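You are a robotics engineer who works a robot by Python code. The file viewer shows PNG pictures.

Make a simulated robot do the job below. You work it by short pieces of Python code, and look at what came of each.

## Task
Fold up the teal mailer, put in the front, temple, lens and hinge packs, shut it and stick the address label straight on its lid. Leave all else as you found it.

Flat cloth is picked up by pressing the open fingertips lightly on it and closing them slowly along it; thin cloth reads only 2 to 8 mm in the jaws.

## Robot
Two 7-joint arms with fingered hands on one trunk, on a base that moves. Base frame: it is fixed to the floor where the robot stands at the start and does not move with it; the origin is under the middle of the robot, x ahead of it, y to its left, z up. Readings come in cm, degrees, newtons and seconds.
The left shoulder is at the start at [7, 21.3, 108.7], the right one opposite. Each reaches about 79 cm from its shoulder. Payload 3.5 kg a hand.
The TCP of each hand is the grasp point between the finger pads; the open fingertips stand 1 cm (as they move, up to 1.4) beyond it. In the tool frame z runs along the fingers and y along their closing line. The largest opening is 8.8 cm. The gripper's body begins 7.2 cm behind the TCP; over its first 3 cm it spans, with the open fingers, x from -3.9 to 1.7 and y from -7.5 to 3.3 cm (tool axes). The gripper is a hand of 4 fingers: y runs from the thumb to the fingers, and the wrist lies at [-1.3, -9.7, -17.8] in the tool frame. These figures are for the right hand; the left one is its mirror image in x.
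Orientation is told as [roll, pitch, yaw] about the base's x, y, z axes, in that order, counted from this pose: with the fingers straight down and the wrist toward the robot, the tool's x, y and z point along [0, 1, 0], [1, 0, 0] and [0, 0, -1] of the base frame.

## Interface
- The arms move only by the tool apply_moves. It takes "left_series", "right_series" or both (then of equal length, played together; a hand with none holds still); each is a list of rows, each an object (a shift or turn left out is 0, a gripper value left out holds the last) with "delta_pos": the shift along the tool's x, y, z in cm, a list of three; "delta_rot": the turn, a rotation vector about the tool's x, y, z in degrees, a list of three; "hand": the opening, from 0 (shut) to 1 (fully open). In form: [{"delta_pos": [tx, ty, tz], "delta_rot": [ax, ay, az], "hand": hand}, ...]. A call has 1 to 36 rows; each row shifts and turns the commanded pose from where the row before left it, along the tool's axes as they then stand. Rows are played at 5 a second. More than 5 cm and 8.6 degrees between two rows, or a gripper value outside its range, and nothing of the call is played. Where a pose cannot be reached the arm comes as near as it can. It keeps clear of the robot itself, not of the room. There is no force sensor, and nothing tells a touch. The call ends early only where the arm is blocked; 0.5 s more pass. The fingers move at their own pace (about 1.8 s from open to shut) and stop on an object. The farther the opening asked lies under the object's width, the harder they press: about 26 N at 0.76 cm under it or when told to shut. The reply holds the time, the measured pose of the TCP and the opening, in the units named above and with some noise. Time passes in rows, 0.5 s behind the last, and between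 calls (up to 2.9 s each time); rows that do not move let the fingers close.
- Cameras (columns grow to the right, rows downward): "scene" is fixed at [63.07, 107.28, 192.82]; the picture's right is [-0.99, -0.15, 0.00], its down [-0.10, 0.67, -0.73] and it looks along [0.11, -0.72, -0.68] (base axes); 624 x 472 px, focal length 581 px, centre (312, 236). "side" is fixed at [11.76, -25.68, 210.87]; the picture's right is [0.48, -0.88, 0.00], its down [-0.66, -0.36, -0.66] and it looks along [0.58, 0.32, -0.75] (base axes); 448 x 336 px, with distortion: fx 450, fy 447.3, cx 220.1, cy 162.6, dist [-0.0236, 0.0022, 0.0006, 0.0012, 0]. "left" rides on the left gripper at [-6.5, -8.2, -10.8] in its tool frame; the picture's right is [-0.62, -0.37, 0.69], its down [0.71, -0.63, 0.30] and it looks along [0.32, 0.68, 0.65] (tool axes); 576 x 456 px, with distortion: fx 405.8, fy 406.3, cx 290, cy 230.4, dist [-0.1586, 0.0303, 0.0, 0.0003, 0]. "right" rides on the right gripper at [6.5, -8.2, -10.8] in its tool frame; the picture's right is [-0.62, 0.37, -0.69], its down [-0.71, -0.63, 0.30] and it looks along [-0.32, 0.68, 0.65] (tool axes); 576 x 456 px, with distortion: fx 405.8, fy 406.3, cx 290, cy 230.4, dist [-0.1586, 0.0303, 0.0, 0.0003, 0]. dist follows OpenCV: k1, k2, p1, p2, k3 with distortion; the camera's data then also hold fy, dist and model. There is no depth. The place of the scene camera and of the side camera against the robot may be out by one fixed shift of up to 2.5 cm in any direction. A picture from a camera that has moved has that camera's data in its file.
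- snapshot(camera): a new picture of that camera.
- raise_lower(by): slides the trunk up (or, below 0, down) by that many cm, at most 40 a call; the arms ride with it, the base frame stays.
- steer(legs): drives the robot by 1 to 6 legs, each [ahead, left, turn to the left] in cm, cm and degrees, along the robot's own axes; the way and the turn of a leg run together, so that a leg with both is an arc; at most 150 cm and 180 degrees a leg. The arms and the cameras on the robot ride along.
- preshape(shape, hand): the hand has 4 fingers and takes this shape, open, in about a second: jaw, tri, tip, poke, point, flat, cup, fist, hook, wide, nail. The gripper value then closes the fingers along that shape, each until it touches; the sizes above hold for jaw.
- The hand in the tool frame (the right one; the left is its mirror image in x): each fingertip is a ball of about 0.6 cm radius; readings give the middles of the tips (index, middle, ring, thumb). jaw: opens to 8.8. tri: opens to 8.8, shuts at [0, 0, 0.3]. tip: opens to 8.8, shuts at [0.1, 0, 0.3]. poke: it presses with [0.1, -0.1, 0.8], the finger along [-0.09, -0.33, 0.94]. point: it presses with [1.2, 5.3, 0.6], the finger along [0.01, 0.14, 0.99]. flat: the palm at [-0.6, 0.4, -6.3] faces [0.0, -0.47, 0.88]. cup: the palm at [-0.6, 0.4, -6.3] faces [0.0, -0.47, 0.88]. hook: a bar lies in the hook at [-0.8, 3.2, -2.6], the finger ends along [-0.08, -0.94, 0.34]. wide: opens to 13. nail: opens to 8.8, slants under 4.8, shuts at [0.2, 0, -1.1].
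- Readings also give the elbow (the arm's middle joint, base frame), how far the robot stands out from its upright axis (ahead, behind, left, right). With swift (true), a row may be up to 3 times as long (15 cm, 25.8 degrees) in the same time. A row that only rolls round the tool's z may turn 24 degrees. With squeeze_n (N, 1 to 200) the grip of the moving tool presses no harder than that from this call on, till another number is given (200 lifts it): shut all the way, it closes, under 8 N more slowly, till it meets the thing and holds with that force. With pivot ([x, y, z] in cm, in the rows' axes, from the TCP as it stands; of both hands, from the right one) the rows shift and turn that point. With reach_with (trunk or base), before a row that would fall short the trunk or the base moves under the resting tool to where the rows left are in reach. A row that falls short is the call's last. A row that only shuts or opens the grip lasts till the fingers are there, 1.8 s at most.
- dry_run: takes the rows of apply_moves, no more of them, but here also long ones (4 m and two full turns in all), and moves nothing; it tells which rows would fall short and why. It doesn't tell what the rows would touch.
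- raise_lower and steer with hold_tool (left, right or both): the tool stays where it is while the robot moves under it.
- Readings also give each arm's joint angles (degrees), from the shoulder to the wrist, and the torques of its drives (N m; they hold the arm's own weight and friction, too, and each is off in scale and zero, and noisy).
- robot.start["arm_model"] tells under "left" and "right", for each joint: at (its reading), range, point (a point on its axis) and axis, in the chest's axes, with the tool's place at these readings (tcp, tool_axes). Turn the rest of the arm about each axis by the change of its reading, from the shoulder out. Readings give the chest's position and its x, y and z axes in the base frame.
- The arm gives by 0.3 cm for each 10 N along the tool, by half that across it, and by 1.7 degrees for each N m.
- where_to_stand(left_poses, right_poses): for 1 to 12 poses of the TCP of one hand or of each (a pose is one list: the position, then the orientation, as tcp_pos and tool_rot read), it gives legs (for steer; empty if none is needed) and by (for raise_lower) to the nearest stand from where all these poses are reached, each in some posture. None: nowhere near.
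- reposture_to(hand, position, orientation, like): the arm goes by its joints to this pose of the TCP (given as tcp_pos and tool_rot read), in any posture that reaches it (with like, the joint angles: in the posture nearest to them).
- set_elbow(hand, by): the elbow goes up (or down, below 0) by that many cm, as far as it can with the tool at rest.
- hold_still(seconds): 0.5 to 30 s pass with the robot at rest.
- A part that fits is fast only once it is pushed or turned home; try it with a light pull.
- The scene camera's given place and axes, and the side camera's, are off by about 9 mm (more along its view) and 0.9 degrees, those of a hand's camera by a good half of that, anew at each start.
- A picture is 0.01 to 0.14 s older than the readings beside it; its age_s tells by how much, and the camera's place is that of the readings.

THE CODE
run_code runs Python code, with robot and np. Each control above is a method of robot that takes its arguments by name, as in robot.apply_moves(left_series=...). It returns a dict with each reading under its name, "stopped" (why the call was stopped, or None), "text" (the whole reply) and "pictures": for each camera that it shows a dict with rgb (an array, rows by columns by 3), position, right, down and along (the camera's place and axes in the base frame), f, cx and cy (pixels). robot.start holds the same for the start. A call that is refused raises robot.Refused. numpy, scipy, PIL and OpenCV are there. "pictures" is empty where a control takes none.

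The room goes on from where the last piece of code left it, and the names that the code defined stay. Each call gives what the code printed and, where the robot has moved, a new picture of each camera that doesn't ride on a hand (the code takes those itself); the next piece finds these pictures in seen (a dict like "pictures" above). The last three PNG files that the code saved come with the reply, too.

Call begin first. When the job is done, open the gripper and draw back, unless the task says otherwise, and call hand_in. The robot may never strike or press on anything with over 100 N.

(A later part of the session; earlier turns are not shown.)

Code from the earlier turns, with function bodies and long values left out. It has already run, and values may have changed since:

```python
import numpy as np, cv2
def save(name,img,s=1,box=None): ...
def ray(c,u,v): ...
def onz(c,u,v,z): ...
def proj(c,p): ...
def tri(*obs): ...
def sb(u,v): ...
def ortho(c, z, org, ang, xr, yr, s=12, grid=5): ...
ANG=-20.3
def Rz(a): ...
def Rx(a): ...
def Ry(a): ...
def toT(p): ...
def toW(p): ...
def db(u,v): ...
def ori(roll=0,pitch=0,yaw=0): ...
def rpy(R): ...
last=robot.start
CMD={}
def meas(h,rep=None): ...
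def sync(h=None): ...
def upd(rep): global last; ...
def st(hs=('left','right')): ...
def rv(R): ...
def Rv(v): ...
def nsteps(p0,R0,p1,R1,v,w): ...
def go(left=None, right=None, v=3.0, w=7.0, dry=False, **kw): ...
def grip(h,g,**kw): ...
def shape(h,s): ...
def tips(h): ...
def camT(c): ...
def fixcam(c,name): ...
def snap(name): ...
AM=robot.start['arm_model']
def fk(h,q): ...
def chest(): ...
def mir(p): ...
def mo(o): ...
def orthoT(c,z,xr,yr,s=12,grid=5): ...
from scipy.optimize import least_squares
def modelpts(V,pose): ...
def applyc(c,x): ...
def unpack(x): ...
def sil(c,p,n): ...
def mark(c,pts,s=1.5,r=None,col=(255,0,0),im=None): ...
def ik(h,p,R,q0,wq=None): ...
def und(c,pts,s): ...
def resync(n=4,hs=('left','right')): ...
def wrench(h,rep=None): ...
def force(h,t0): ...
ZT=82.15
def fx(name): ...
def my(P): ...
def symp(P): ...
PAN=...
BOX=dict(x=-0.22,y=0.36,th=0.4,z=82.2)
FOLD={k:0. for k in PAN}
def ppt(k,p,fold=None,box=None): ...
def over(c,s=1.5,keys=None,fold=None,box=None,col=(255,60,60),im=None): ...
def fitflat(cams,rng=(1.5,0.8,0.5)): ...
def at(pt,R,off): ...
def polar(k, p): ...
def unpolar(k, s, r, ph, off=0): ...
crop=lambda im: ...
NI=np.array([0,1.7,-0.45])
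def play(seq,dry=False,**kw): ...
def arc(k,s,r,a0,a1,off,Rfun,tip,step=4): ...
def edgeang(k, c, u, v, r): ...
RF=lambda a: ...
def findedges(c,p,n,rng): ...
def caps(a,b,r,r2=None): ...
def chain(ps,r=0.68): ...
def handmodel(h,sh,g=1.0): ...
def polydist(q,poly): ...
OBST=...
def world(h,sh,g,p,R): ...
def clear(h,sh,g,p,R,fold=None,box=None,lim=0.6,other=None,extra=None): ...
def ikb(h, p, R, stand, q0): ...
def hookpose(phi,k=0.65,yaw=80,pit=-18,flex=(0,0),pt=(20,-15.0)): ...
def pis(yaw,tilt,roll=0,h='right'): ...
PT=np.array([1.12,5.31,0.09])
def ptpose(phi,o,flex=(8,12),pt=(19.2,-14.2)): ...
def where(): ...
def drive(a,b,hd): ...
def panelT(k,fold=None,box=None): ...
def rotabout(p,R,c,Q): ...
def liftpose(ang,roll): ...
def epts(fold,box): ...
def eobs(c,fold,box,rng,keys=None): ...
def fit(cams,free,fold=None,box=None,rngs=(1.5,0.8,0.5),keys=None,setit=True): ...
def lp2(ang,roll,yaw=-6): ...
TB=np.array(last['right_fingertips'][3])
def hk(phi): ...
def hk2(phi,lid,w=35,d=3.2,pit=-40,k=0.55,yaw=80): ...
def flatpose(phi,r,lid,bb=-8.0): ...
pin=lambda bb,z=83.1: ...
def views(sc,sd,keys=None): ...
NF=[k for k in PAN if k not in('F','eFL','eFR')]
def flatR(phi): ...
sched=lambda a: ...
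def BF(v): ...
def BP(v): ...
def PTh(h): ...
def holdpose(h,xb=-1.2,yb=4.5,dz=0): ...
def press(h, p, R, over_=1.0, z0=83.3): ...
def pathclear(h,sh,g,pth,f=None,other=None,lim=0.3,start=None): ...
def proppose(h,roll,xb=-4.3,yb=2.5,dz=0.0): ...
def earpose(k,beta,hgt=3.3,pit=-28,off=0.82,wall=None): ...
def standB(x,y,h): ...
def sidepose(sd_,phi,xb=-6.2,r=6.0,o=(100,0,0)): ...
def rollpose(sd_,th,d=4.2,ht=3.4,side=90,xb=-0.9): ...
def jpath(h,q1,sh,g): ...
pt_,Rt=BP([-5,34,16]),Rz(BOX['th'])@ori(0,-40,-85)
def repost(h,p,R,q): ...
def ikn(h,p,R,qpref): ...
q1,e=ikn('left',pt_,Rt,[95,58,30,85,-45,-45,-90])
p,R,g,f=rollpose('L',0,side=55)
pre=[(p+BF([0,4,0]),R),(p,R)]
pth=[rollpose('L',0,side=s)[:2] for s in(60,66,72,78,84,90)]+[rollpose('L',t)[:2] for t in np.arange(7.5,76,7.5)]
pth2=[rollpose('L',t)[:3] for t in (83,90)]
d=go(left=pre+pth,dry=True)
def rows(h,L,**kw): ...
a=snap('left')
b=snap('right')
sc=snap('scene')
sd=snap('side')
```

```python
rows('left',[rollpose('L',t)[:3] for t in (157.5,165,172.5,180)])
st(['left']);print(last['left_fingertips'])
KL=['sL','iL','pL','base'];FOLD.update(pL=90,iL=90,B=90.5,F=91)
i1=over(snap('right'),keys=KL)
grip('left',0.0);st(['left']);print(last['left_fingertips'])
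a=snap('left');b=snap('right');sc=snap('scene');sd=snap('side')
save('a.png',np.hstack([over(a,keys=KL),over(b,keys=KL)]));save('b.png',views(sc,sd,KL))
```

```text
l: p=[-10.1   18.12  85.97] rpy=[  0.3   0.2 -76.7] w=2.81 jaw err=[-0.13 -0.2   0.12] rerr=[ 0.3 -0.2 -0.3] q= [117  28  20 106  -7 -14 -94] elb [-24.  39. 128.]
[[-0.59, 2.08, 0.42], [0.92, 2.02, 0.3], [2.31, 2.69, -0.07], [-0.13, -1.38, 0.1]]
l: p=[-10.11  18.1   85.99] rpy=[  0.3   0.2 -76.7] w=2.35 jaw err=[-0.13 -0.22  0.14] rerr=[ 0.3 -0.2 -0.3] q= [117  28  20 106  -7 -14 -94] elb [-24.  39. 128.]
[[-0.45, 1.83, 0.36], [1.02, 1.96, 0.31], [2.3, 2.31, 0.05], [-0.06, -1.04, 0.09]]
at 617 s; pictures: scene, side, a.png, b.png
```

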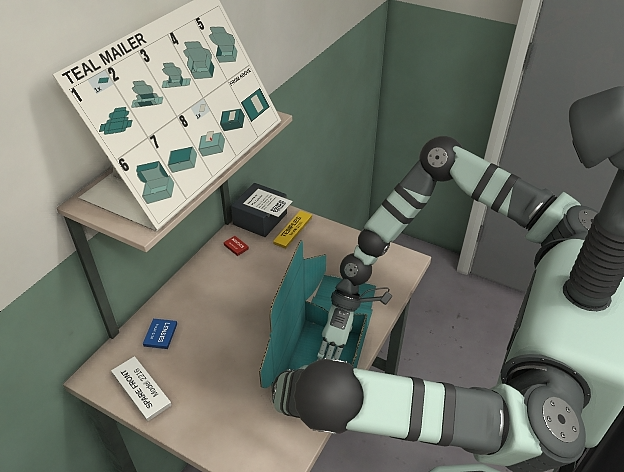

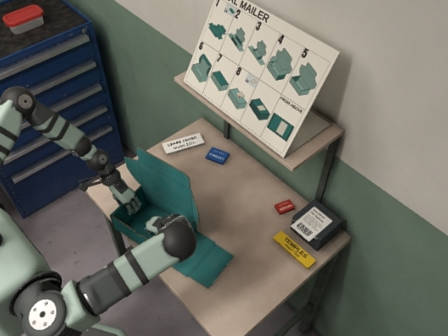

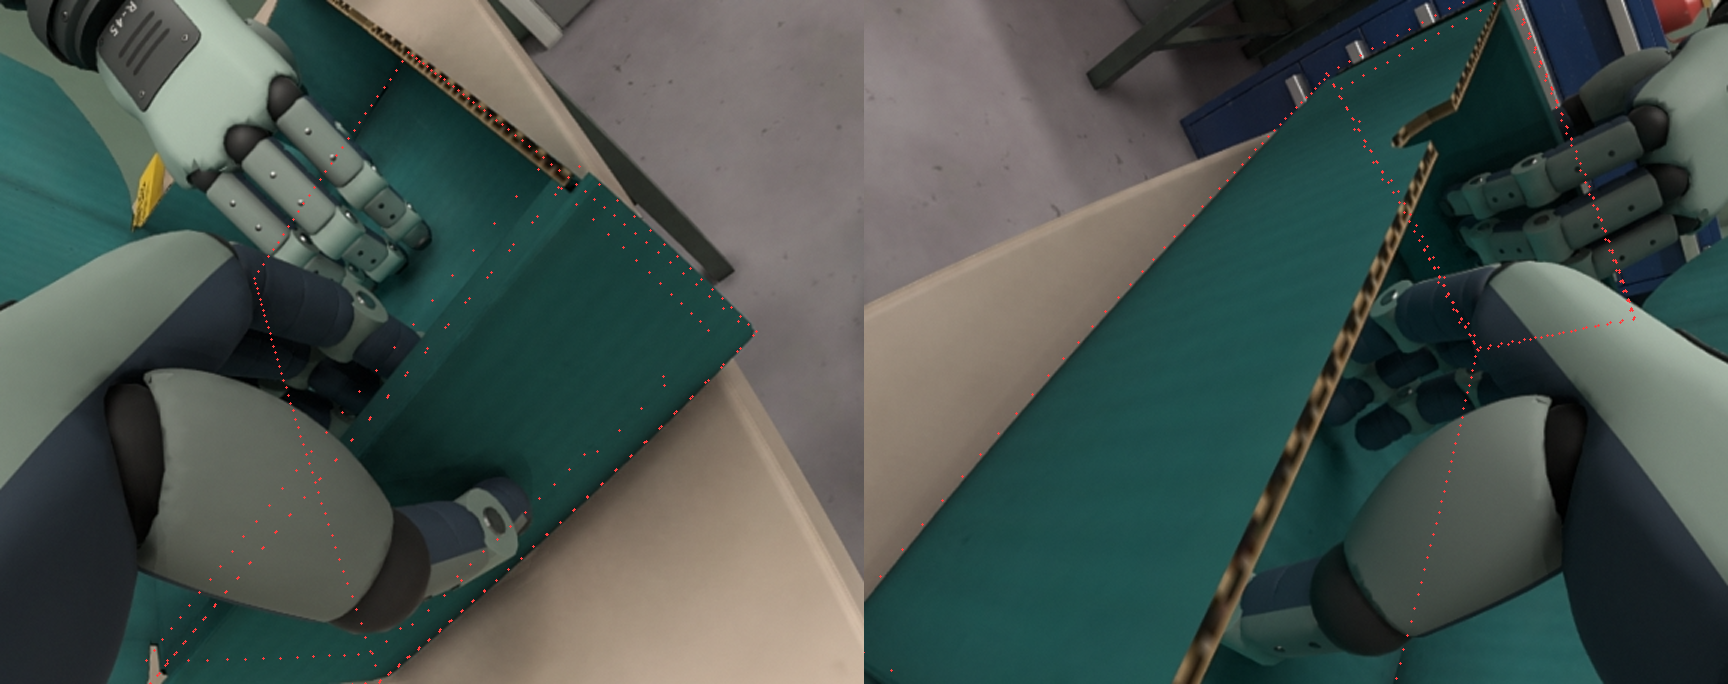

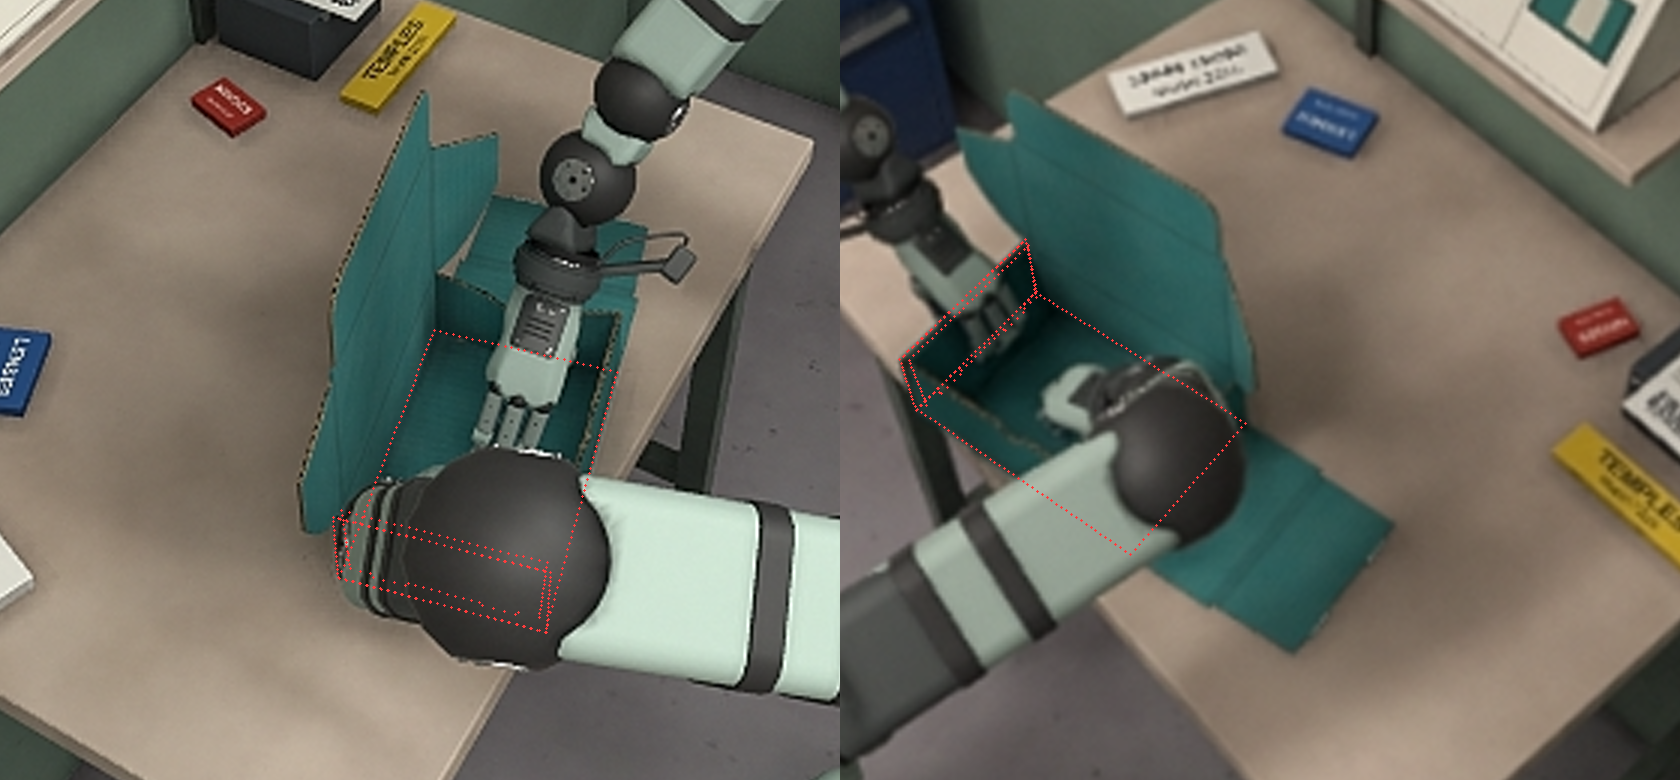

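```python
go(right=[(CMD['right'][0]+[0,0,3],),(BP([1.0,-6,10]),Rz(BOX['th'])@ori(0,-5,62))],v=1.5)
print(clear('right','jaw',.65,*meas('right'),other=('left','jaw',.2,*meas('left')),lim=1))
b=snap('right');save('a.png',over(b,2.5,keys=KL));st();print(last['left_fingertips'])
```

```text
l: p=[-10.12  18.19  86.  ] rpy=[  0.2   0.1 -76.8] w=1.98 jaw err=[-0.15 -0.13  0.15] rerr=[ 0.1 -0.2 -0.4] q= [117  28  20 107  -7 -14 -94] elb [-24.  39. 128.]
r: p=[-3.97  1.95 92.4 ] rpy=[ 0.  -5.2 75.4] w=5.77 jaw err=[0.09 0.03 0.2 ] rerr=[ 0.2 -0.1 -0.2] q= [115  26  38 102   4 -12 -81] elb [-19. -28. 128.]
[[-0.48, 1.69, 0.32], [0.93, 1.72, 0.32], [2.24, 1.71, -0.12], [-0.06, -1.04, 0.09]]
at 619 s; pictures: scene, side, a.png
```

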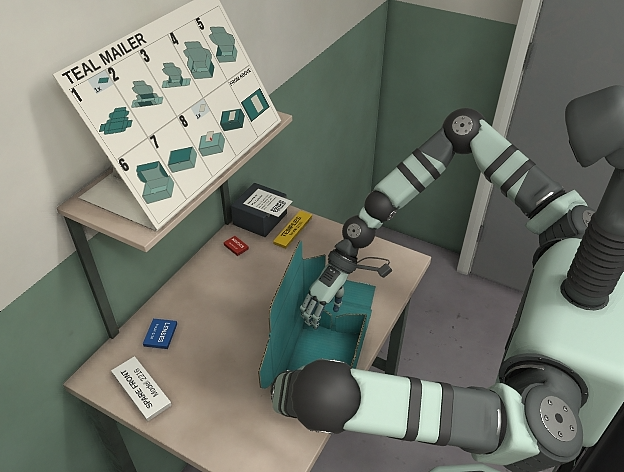

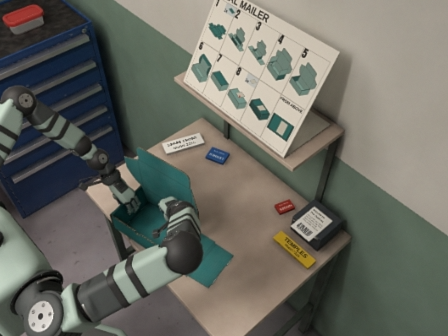

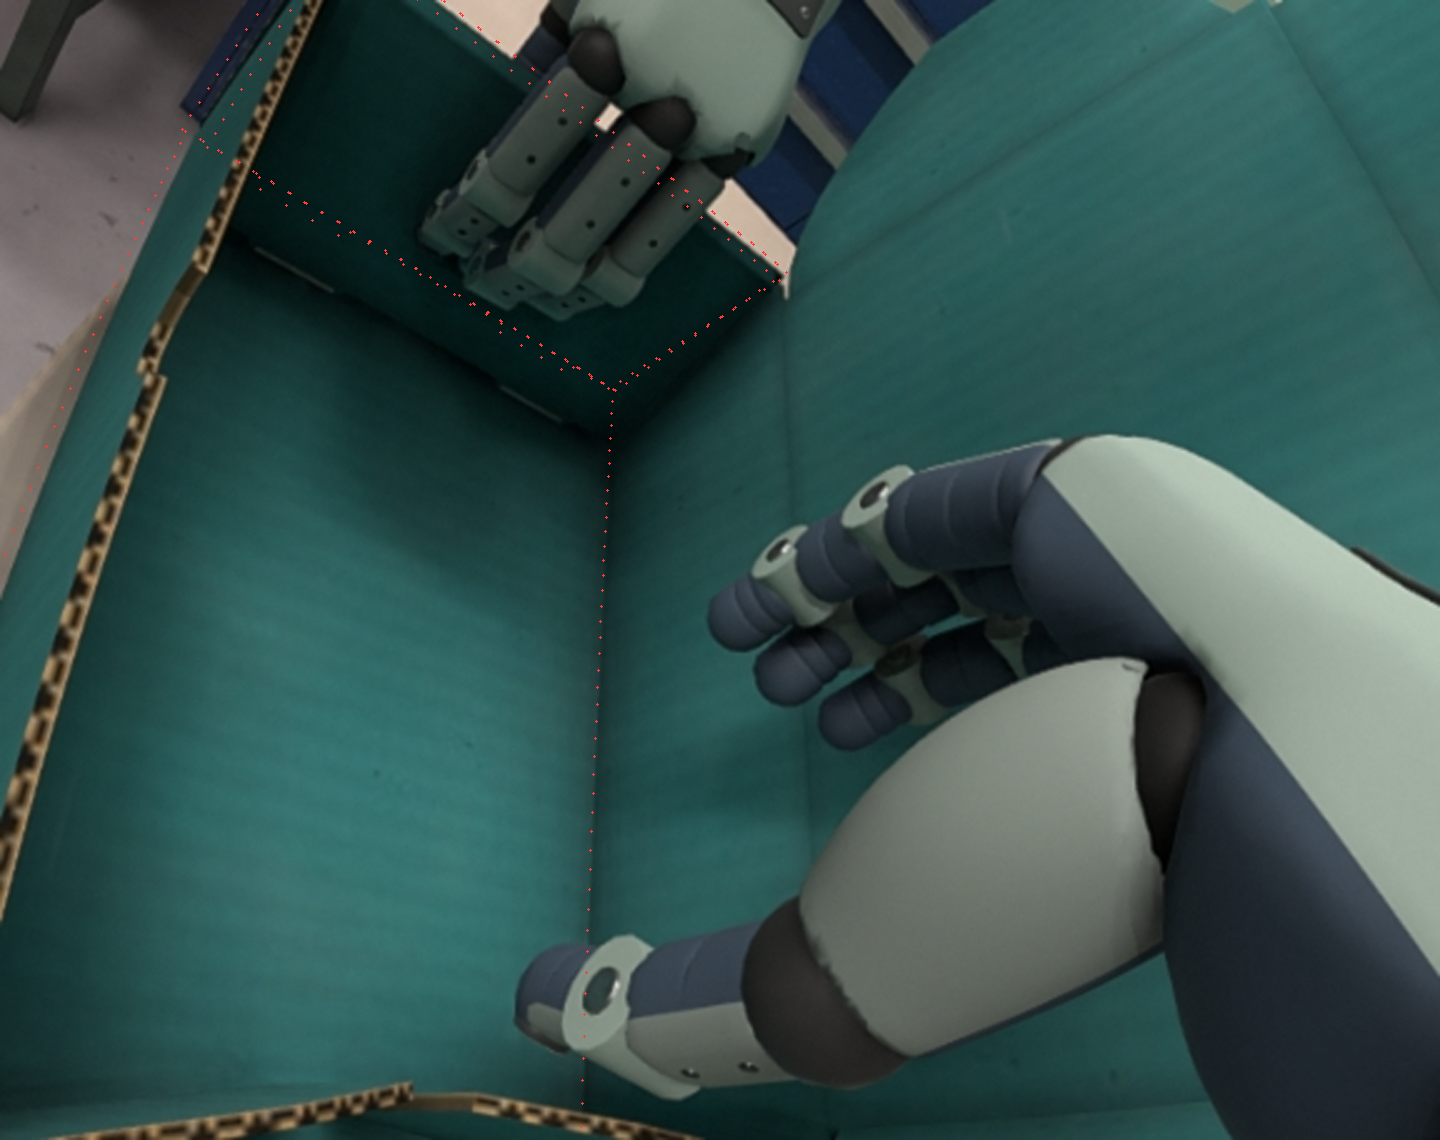

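```python
def loc(p): return (np.array(p)-BP([0,0,0]))@Rz(BOX['th'])
def pix(c,u,v,s,z): return loc(onz(c,(u+.5)/s-.5,(v+.5)/s-.5,z))
print(pix(b,255,249,2.5,82.3),pix(b,333,291,2.5,82.3),pix(b,500,388,2.5,82.3),pix(b,560,421,2.5,82.3))
for i in range(3):
    upd(robot.hold_still(seconds=3));print(last['left_grip_width'],last['left_fingertips'])
b=snap('right');save('a.png',(255*(b['rgb']/255.)**0.6).astype(np.uint8),4,(60,0,360,220))
```

```text
[-4.77  9.02  0.1 ] [-2.48  9.07  0.1 ] [3.11 8.97 0.1 ] [5.39 9.01 0.1 ]
1.92 [[-0.58, 1.63, 0.3], [0.85, 1.64, 0.21], [2.23, 1.62, -0.12], [-0.16, -0.93, 0.03]]
1.73 [[-0.45, 1.47, 0.27], [0.91, 1.55, 0.2], [2.29, 1.33, -0.11], [-0.09, -0.87, -0.07]]
1.01 [[-0.7, 1.14, 0.33], [0.87, 1.11, 0.26], [2.32, 1.1, -0.08], [-0.08, -0.53, 0.05]]
at 628 s; pictures: scene, side, a.png
```

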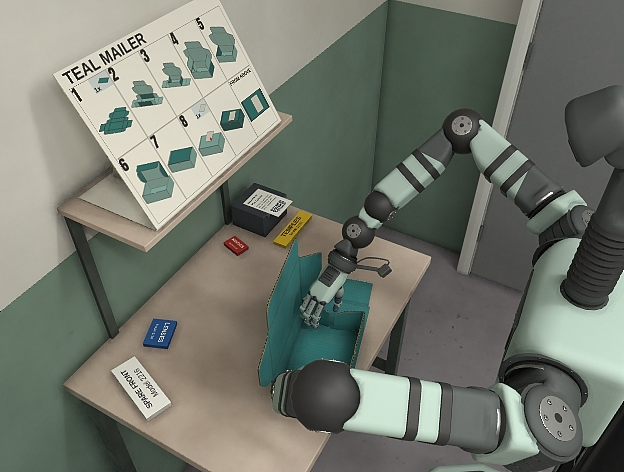

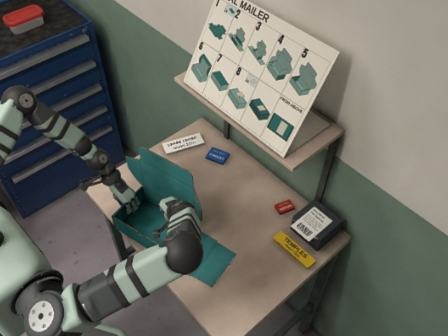

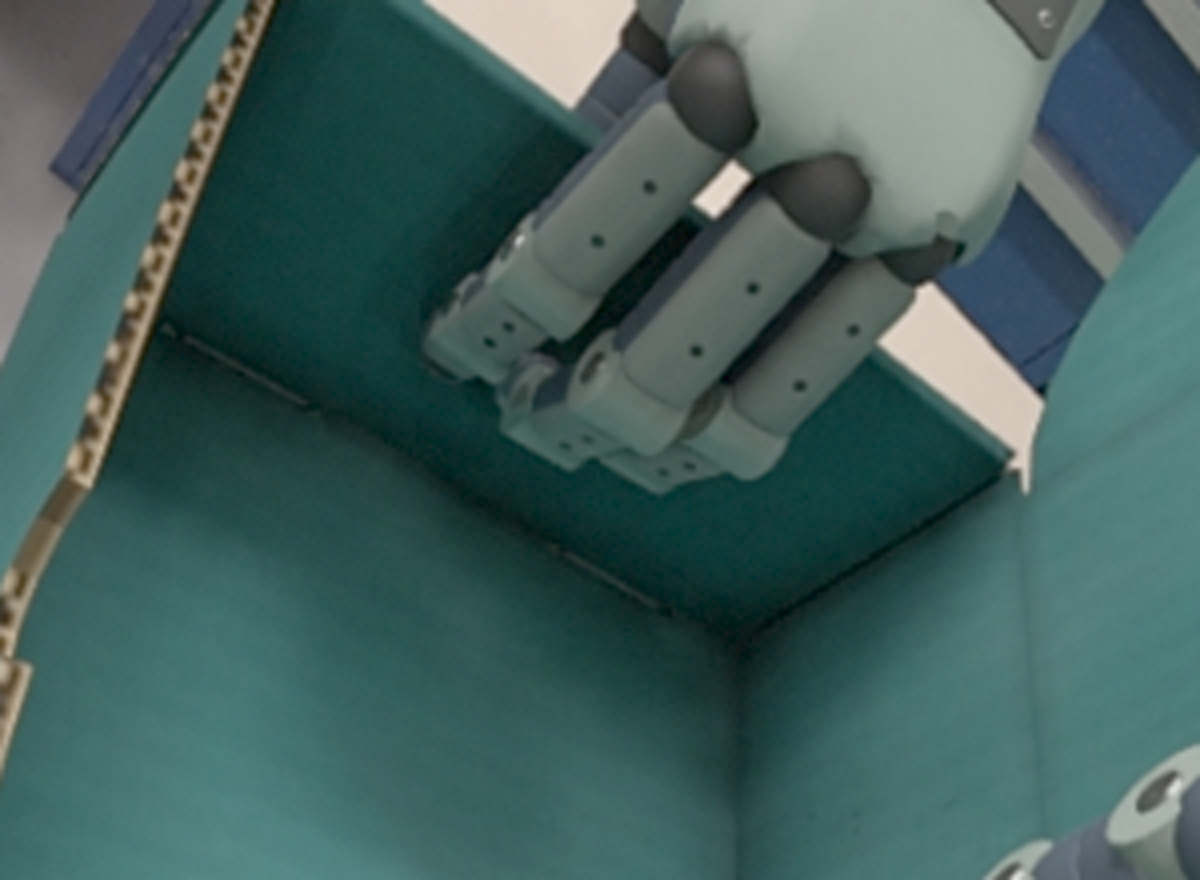

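```python
for i in range(2):
    upd(robot.hold_still(seconds=3));print(last['left_grip_width'],last['left_fingertips'])
grip('left',0.5);upd(robot.hold_still(seconds=1))
go(left=[(CMD['left'][0]+[0,0,7],),(BP([-2,20,16]),Rz(BOX['th'])@ori(0,0,-70))],v=2)
a=snap('left');b=snap('right');sc=snap('scene');sd=snap('side')
fit([sc,sd,a],['x','y','th','B'],rngs=(1.5,1,.6,.5),keys=['sR','iR','lid','tuck','wL','wR','base','sL'])
def gam(c,g=0.65):
    c=dict(c);c['rgb']=(255*(c['rgb']/255.)**g).astype(np.uint8);return c
save('a.png',gam(b)['rgb'],4,(60,0,360,220));save('b.png',np.hstack([over(gam(a),keys=KL),over(gam(b),keys=KL)]))
```

```text
1.03 [[-0.43, 1.1, 0.32], [0.84, 1.12, 0.32], [2.32, 1.1, -0.08], [-0.08, -0.53, 0.05]]
1.03 [[-0.43, 1.1, 0.32], [0.8, 1.15, 0.17], [2.32, 1.1, -0.08], [-0.08, -0.53, 0.05]]
fit {'x': '-5.81~0.0', 'y': '7.25~0.0', 'th': '15.94~0.1', 'B': '88.74~0.1'} [74, 129, 94] 0.34
at 640 s; pictures: scene, side, a.png, b.png
```

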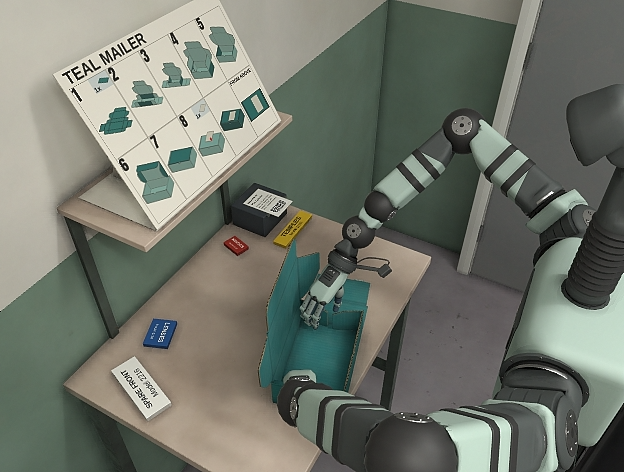

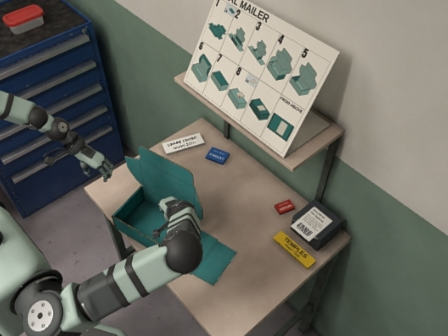

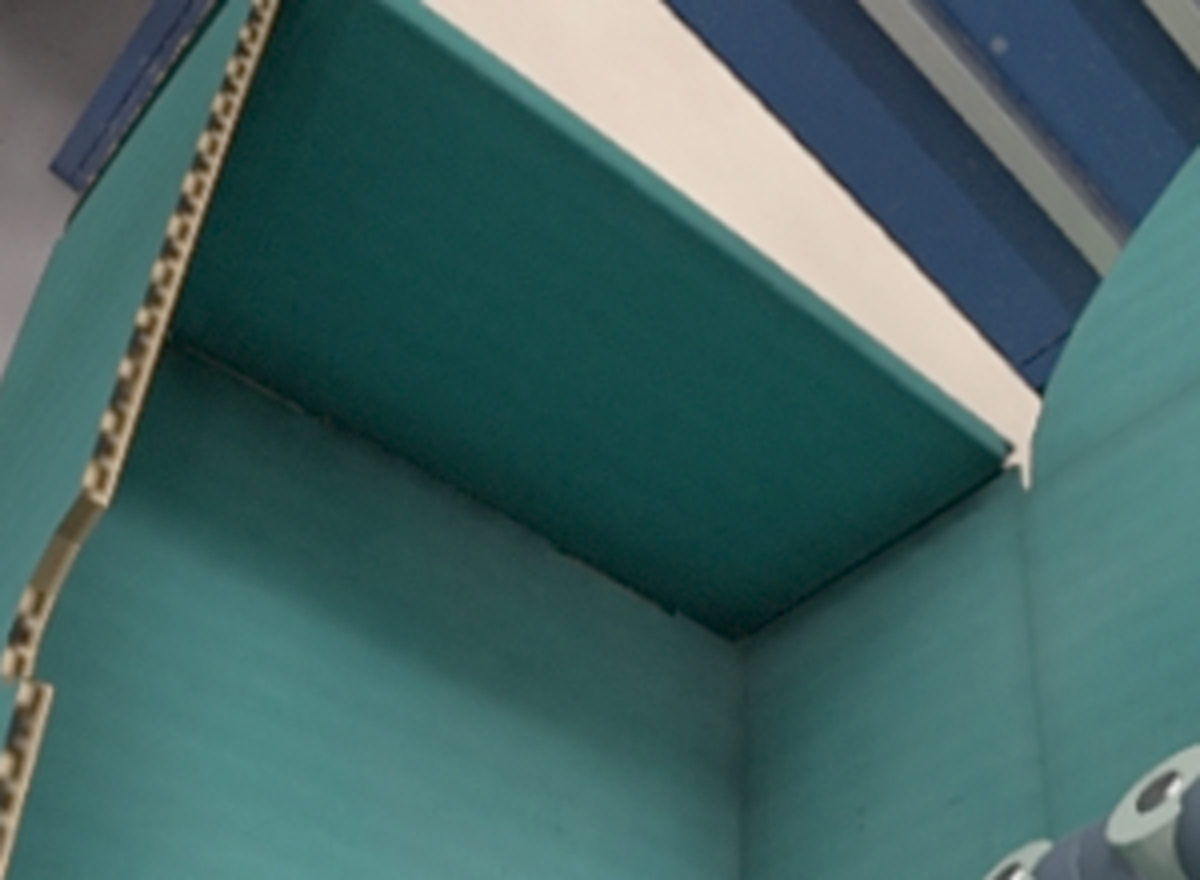

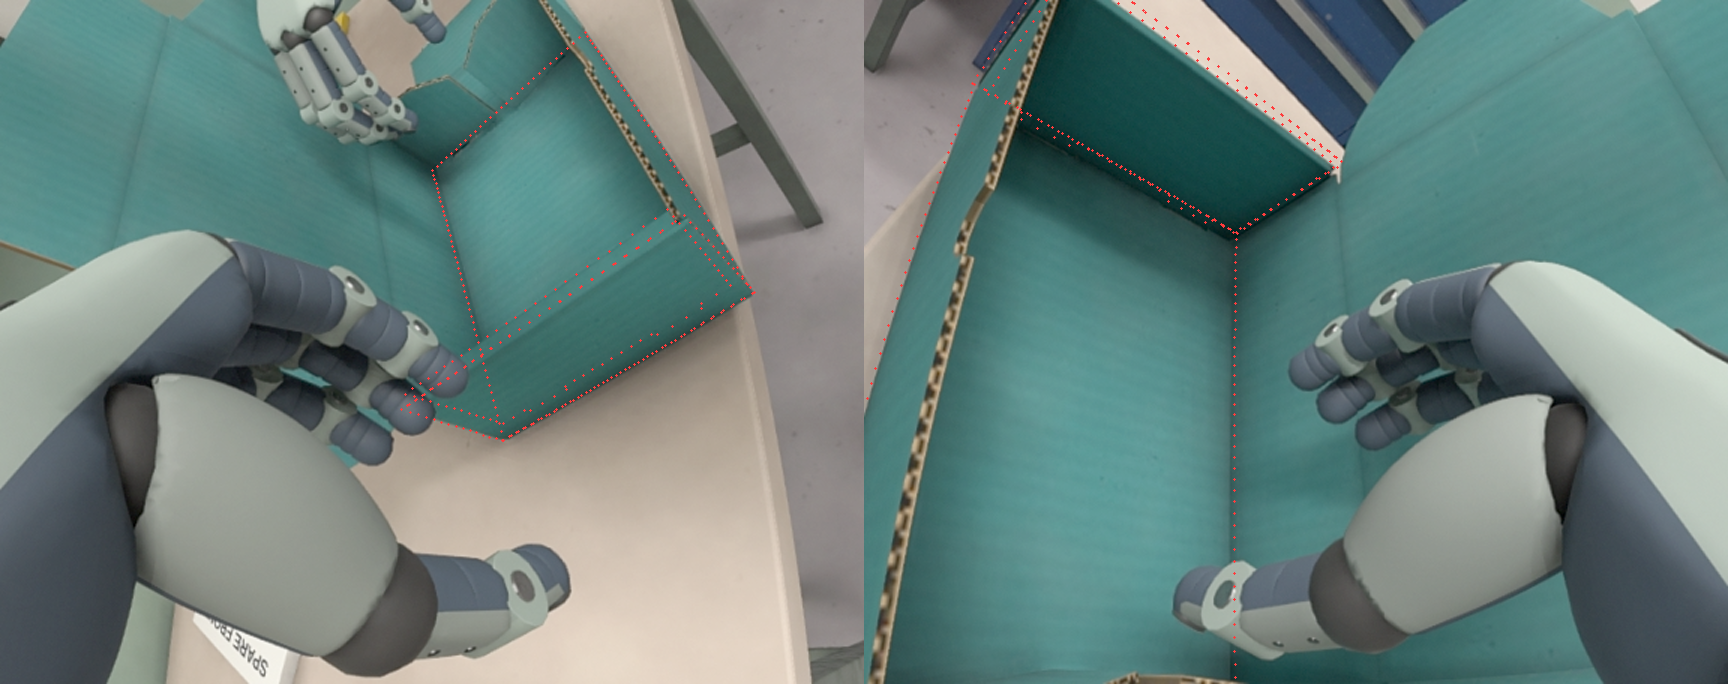

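```python
go(right=[(BP([-2,-10,14]),),([-8,-27,98],ori(0,0,45))],v=2.5)
Rg=Rz(BOX['th'])@ori(0,0,-90);pg=BP([-0.9,11.3,4.3])
pth=[(pg+[0,0,8],Rg),(pg,Rg)];print(pathclear('left','jaw',.5,pth))
go(left=pth,v=2);grip('left',0,squeeze_n=25);print(last['left_grip_width'])
def boxmove(h,b0,b1,n=10,dz=0):
    p,R=CMD[h];o0=np.array([b0[0],b0[1],0]);out=[]
    for t in np.arange(1,n+1)/n:
        b_=np.array(b0)+(np.array(b1)-np.array(b0))*t;Q=Rz(b_[2]-b0[2])
        out.append((np.array([b_[0],b_[1],dz])+Q@(p-o0),Q@R))
    return out
pth=boxmove('left',[BOX['x'],BOX['y'],BOX['th']],[-6.6,2,-15],16)
d=go(left=pth,dry=True);print(d[:200])
if d.startswith('every'):
    go(left=pth,v=1.2,w=3);BOX.update(x=-6.6,y=2,th=-13)
    b=snap('right');sc=snap('scene');sd=snap('side')
    KF=['sR','iR','lid','tuck','wL','wR','base','sL','B']
    fit([sc,sd,b],['x','y','th','B'],rngs=(3,2,1.5,1,.6,.5),keys=KF);save('a.png',views(sc,sd));st()
```

```text
[]
0.84
every row is in reach
left fingertips at the last pose, as now bent (base frame): [[74.4, 36.8, 86.2], [75.5, 35.9, 86.2], [76.7, 35.2, 86.5], [75.9, 38.0, 86.3]]
fit {'x': '-4.28~0.0', 'y': '1.84~0.0', 'th': '-4.50~0.1', 'B': '88.82~0.1'} [117, 123, 71] 0.37
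l: p=[-4.54 13.08 86.54] rpy=[  -0.1    0.2 -105.1] w=0.32 jaw err=[ 0.01 -0.07  0.04] rerr=[ 0.2  0.  -0.1] q= [ 108   13   24   79  -10  -44 -103] elb [-20.  32. 125.]
r: p=[ -7.89 -27.19  98.04] rpy=[ 0.3 -0.1 44.9] w=5.77 jaw err=[ 0.11 -0.19  0.04] rerr=[ 0.3  0.1 -0.1] q= [164  67   3 116  29 -16 -88] elb [-38. -44. 129.]
at 652 s; pictures: scene, side, a.png
```

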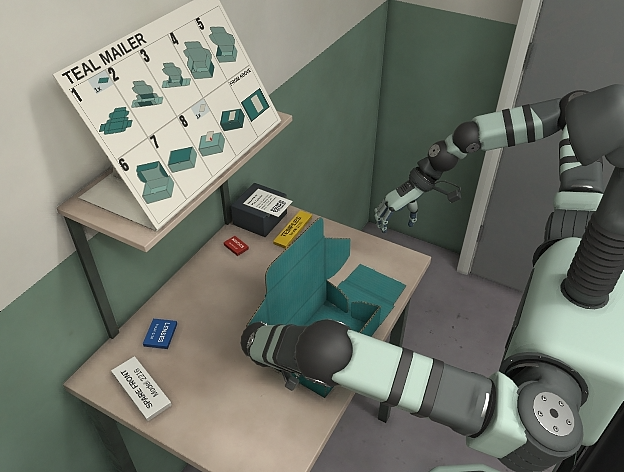

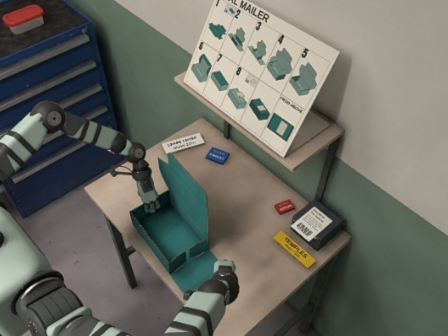

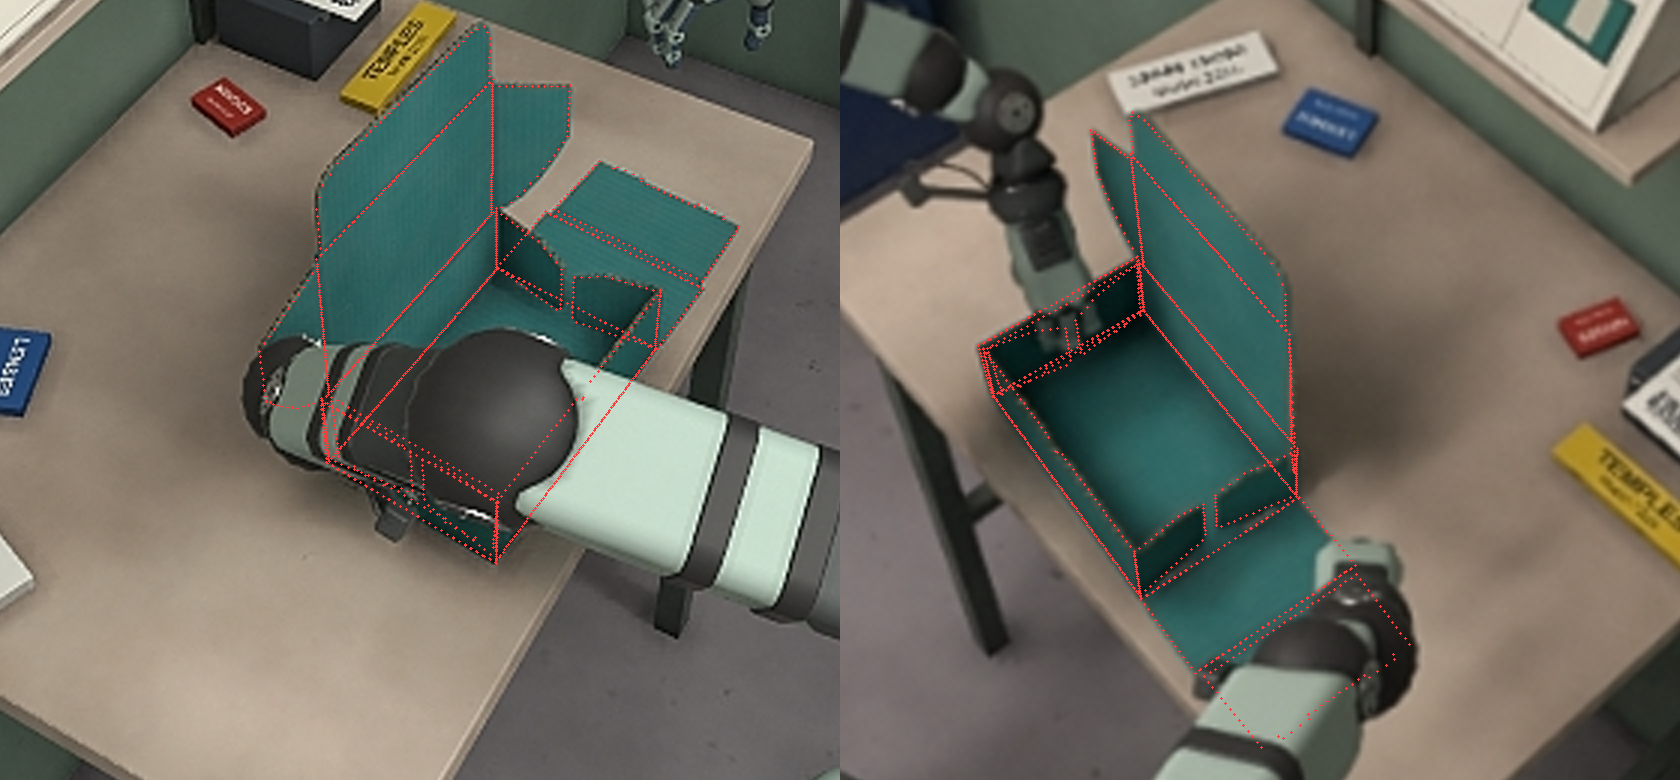

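```python
shape('right','nail');grip('right',0.4,squeeze_n=200)
eR=ppt('iR',[7.05,-24.0]);Rp=ori(0,8,5);pr=at([eR[0]+1.2,eR[1],ZT],Rp,NI)
pth=[(pr+[0,-1,10],Rp),(pr+[0,0,1.2],Rp)];print(pathclear('right','nail',.4,pth))
go(right=pth,v=2.5);dz=meas('right')[0][2]-CMD['right'][0][2]
go(right=(pr+[0,0,-0.1-dz],),v=0.4);print(tips('right')[0])
go(right=(CMD['right'][0]+[-1.2,0,0],),v=0.5)
go(right=(CMD['right'][0]+[-6.0,-0.5,0],),left=(CMD['left'][0]+[-1.0,0,0],),v=0.5)
BOX.update(x=-6.8,y=2,th=-12.5)
b=snap('right');sc=snap('scene');sd=snap('side')
fit([sc,sd,b],['x','y','th','B'],rngs=(3,2,1.5,1,.6,.5),keys=KF);save('a.png',views(sc,sd));st();print(BP([-7.6,-17.65,0]))
```

```text
[]
[  2.85 -22.45  82.63]
fit {'x': '-6.75~0.0', 'y': '1.93~0.1', 'th': '-11.39~0.1', 'B': '88.05~0.1'} [86, 78, 13] 0.34
l: p=[-5.62 13.04 86.57] rpy=[  -0.1    0.3 -105.2] w=0.32 jaw err=[-0.08 -0.11  0.07] rerr=[ 0.3  0.  -0.2] q= [ 109   13   24   82  -10  -42 -104] elb [-20.  32. 126.]
r: p=[ -6.77 -23.34  81.92] rpy=[0.2 7.9 5.3] w=3.63 nail err=[ 0.1  -0.05  0.12] rerr=[ 0.2 -0.1  0.3] q= [116  47  21 114  19  24 -41] elb [-25. -38. 125.]
[-17.69 -13.87  82.2 ]
at 663 s; pictures: scene, side, a.png
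```

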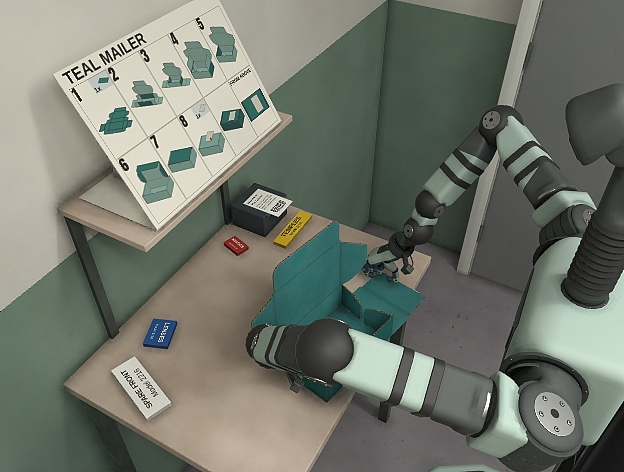

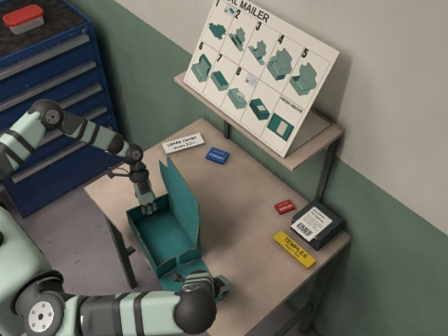

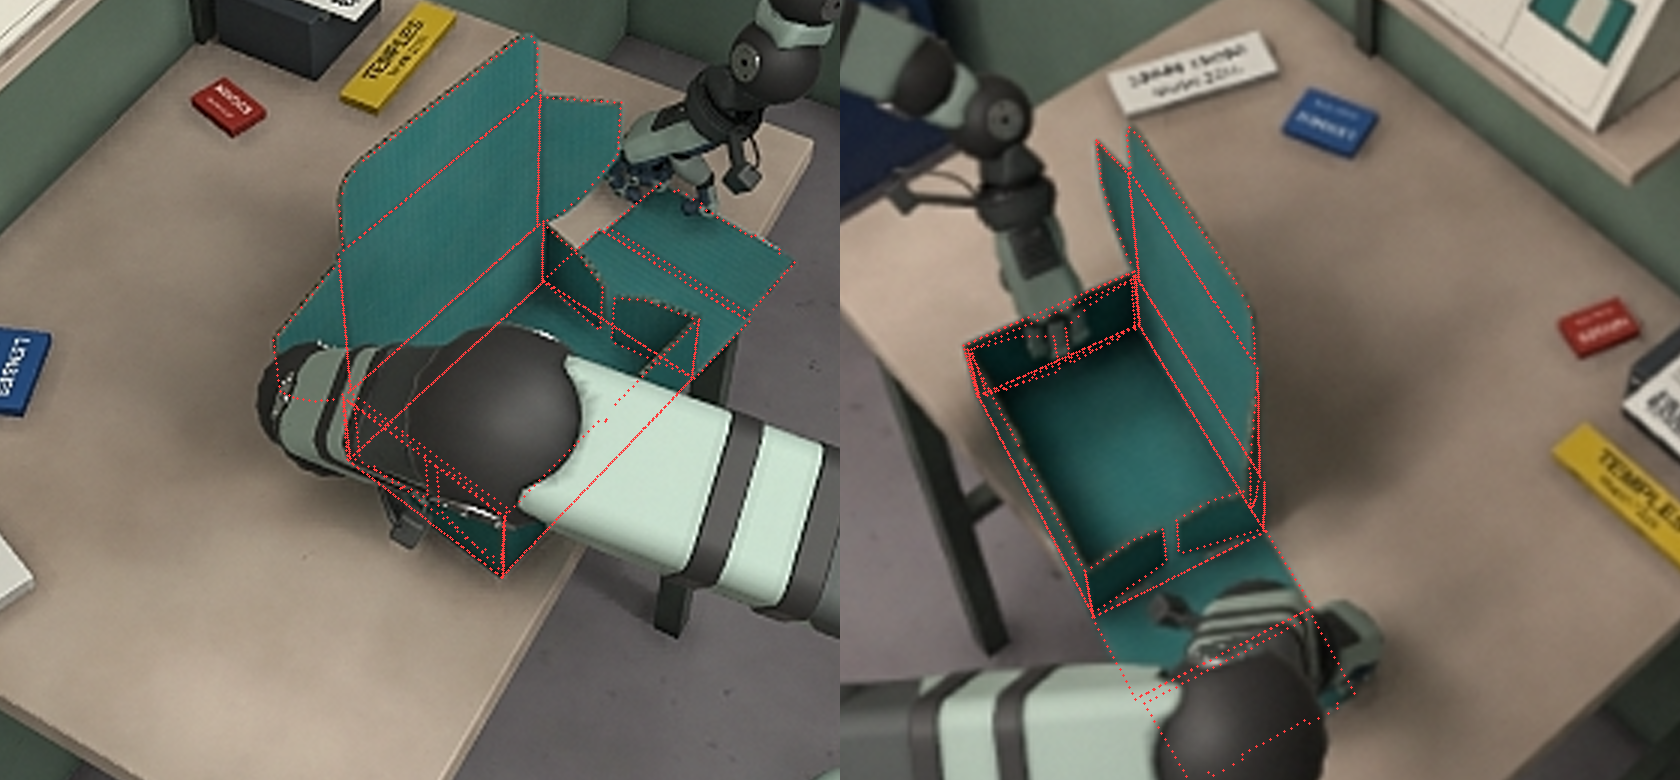

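```python
import inspect
st()
sc=snap('scene'); sd=snap('side')
save('a.png',sc['rgb'],2); save('b.png',sd['rgb'],2)
print(BOX,FOLD)
```

```text
l: p=[-5.62 13.04 86.57] rpy=[  -0.1    0.3 -105.2] w=0.32 jaw err=[-0.08 -0.11  0.07] rerr=[ 0.3  0.  -0.2] q= [ 109   13   24   82  -10  -42 -104] elb [-20.  32. 126.]
r: p=[ -6.77 -23.34  81.92] rpy=[0.2 7.9 5.3] w=3.63 nail err=[ 0.1  -0.05  0.12] rerr=[ 0.2 -0.1  0.3] q= [116  47  21 114  19  24 -41] elb [-25. -38. 125.]
{'x': -6.7519267762735415, 'y': 1.9271033978237688, 'th': -11.387436073592347, 'z': 82.2, 'pit': 0, 'rol': 0} {'base': 0.0, 'F': 91, 'B': 88.04895463828818, 'lid': 0.7037105610689203, 'tuck': 0.0, 'eFL': 98, 'eBL': 98, 'sL': 90, 'pL': 90, 'iL': 90, 'wL': 0.0, 'eFR': 100, 'eBR': 100, 'sR': 0.0, 'pR': 0.0, 'iR': 0.0, 'wR': 33.07616903379493}
at 663 s; pictures: a.png, b.png
```

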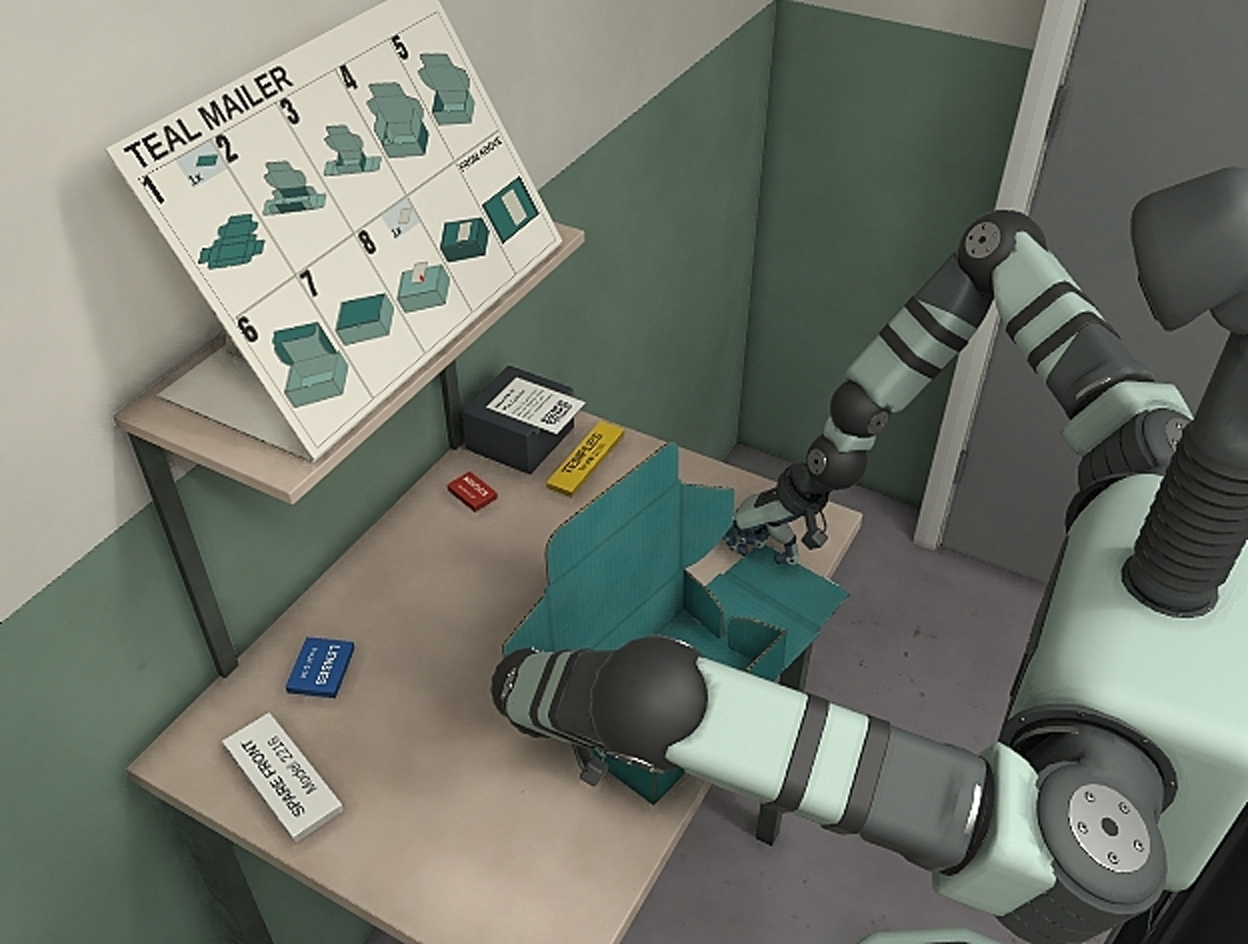

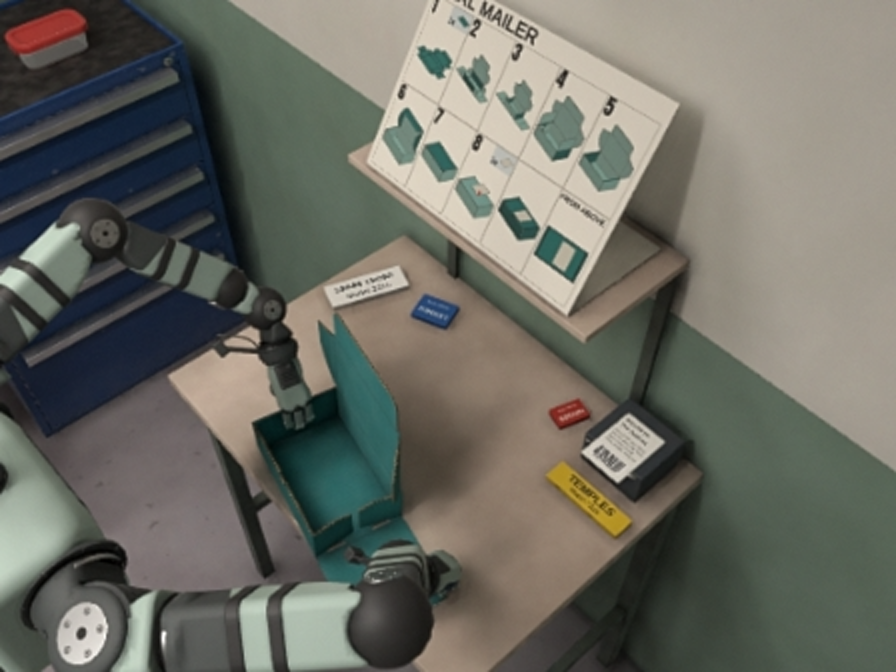

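```python
save('a.png',views(sc,sd),1)
print({k:(v[0],np.round(v[1],2),np.round(v[2],2),np.round(np.array(v[3]),2).tolist()) for k,v in PAN.items()})
print(PT,NI,TB,OBST)
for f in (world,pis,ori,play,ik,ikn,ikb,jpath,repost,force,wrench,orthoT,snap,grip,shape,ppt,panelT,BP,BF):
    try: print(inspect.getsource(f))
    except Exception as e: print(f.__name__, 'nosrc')
print(KF,NF,KL)
```

```text
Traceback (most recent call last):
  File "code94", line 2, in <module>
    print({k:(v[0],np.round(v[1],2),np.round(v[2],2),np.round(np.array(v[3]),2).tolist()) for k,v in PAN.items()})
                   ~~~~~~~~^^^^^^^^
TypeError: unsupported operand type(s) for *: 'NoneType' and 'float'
at 663 s; pictures: a.png
```

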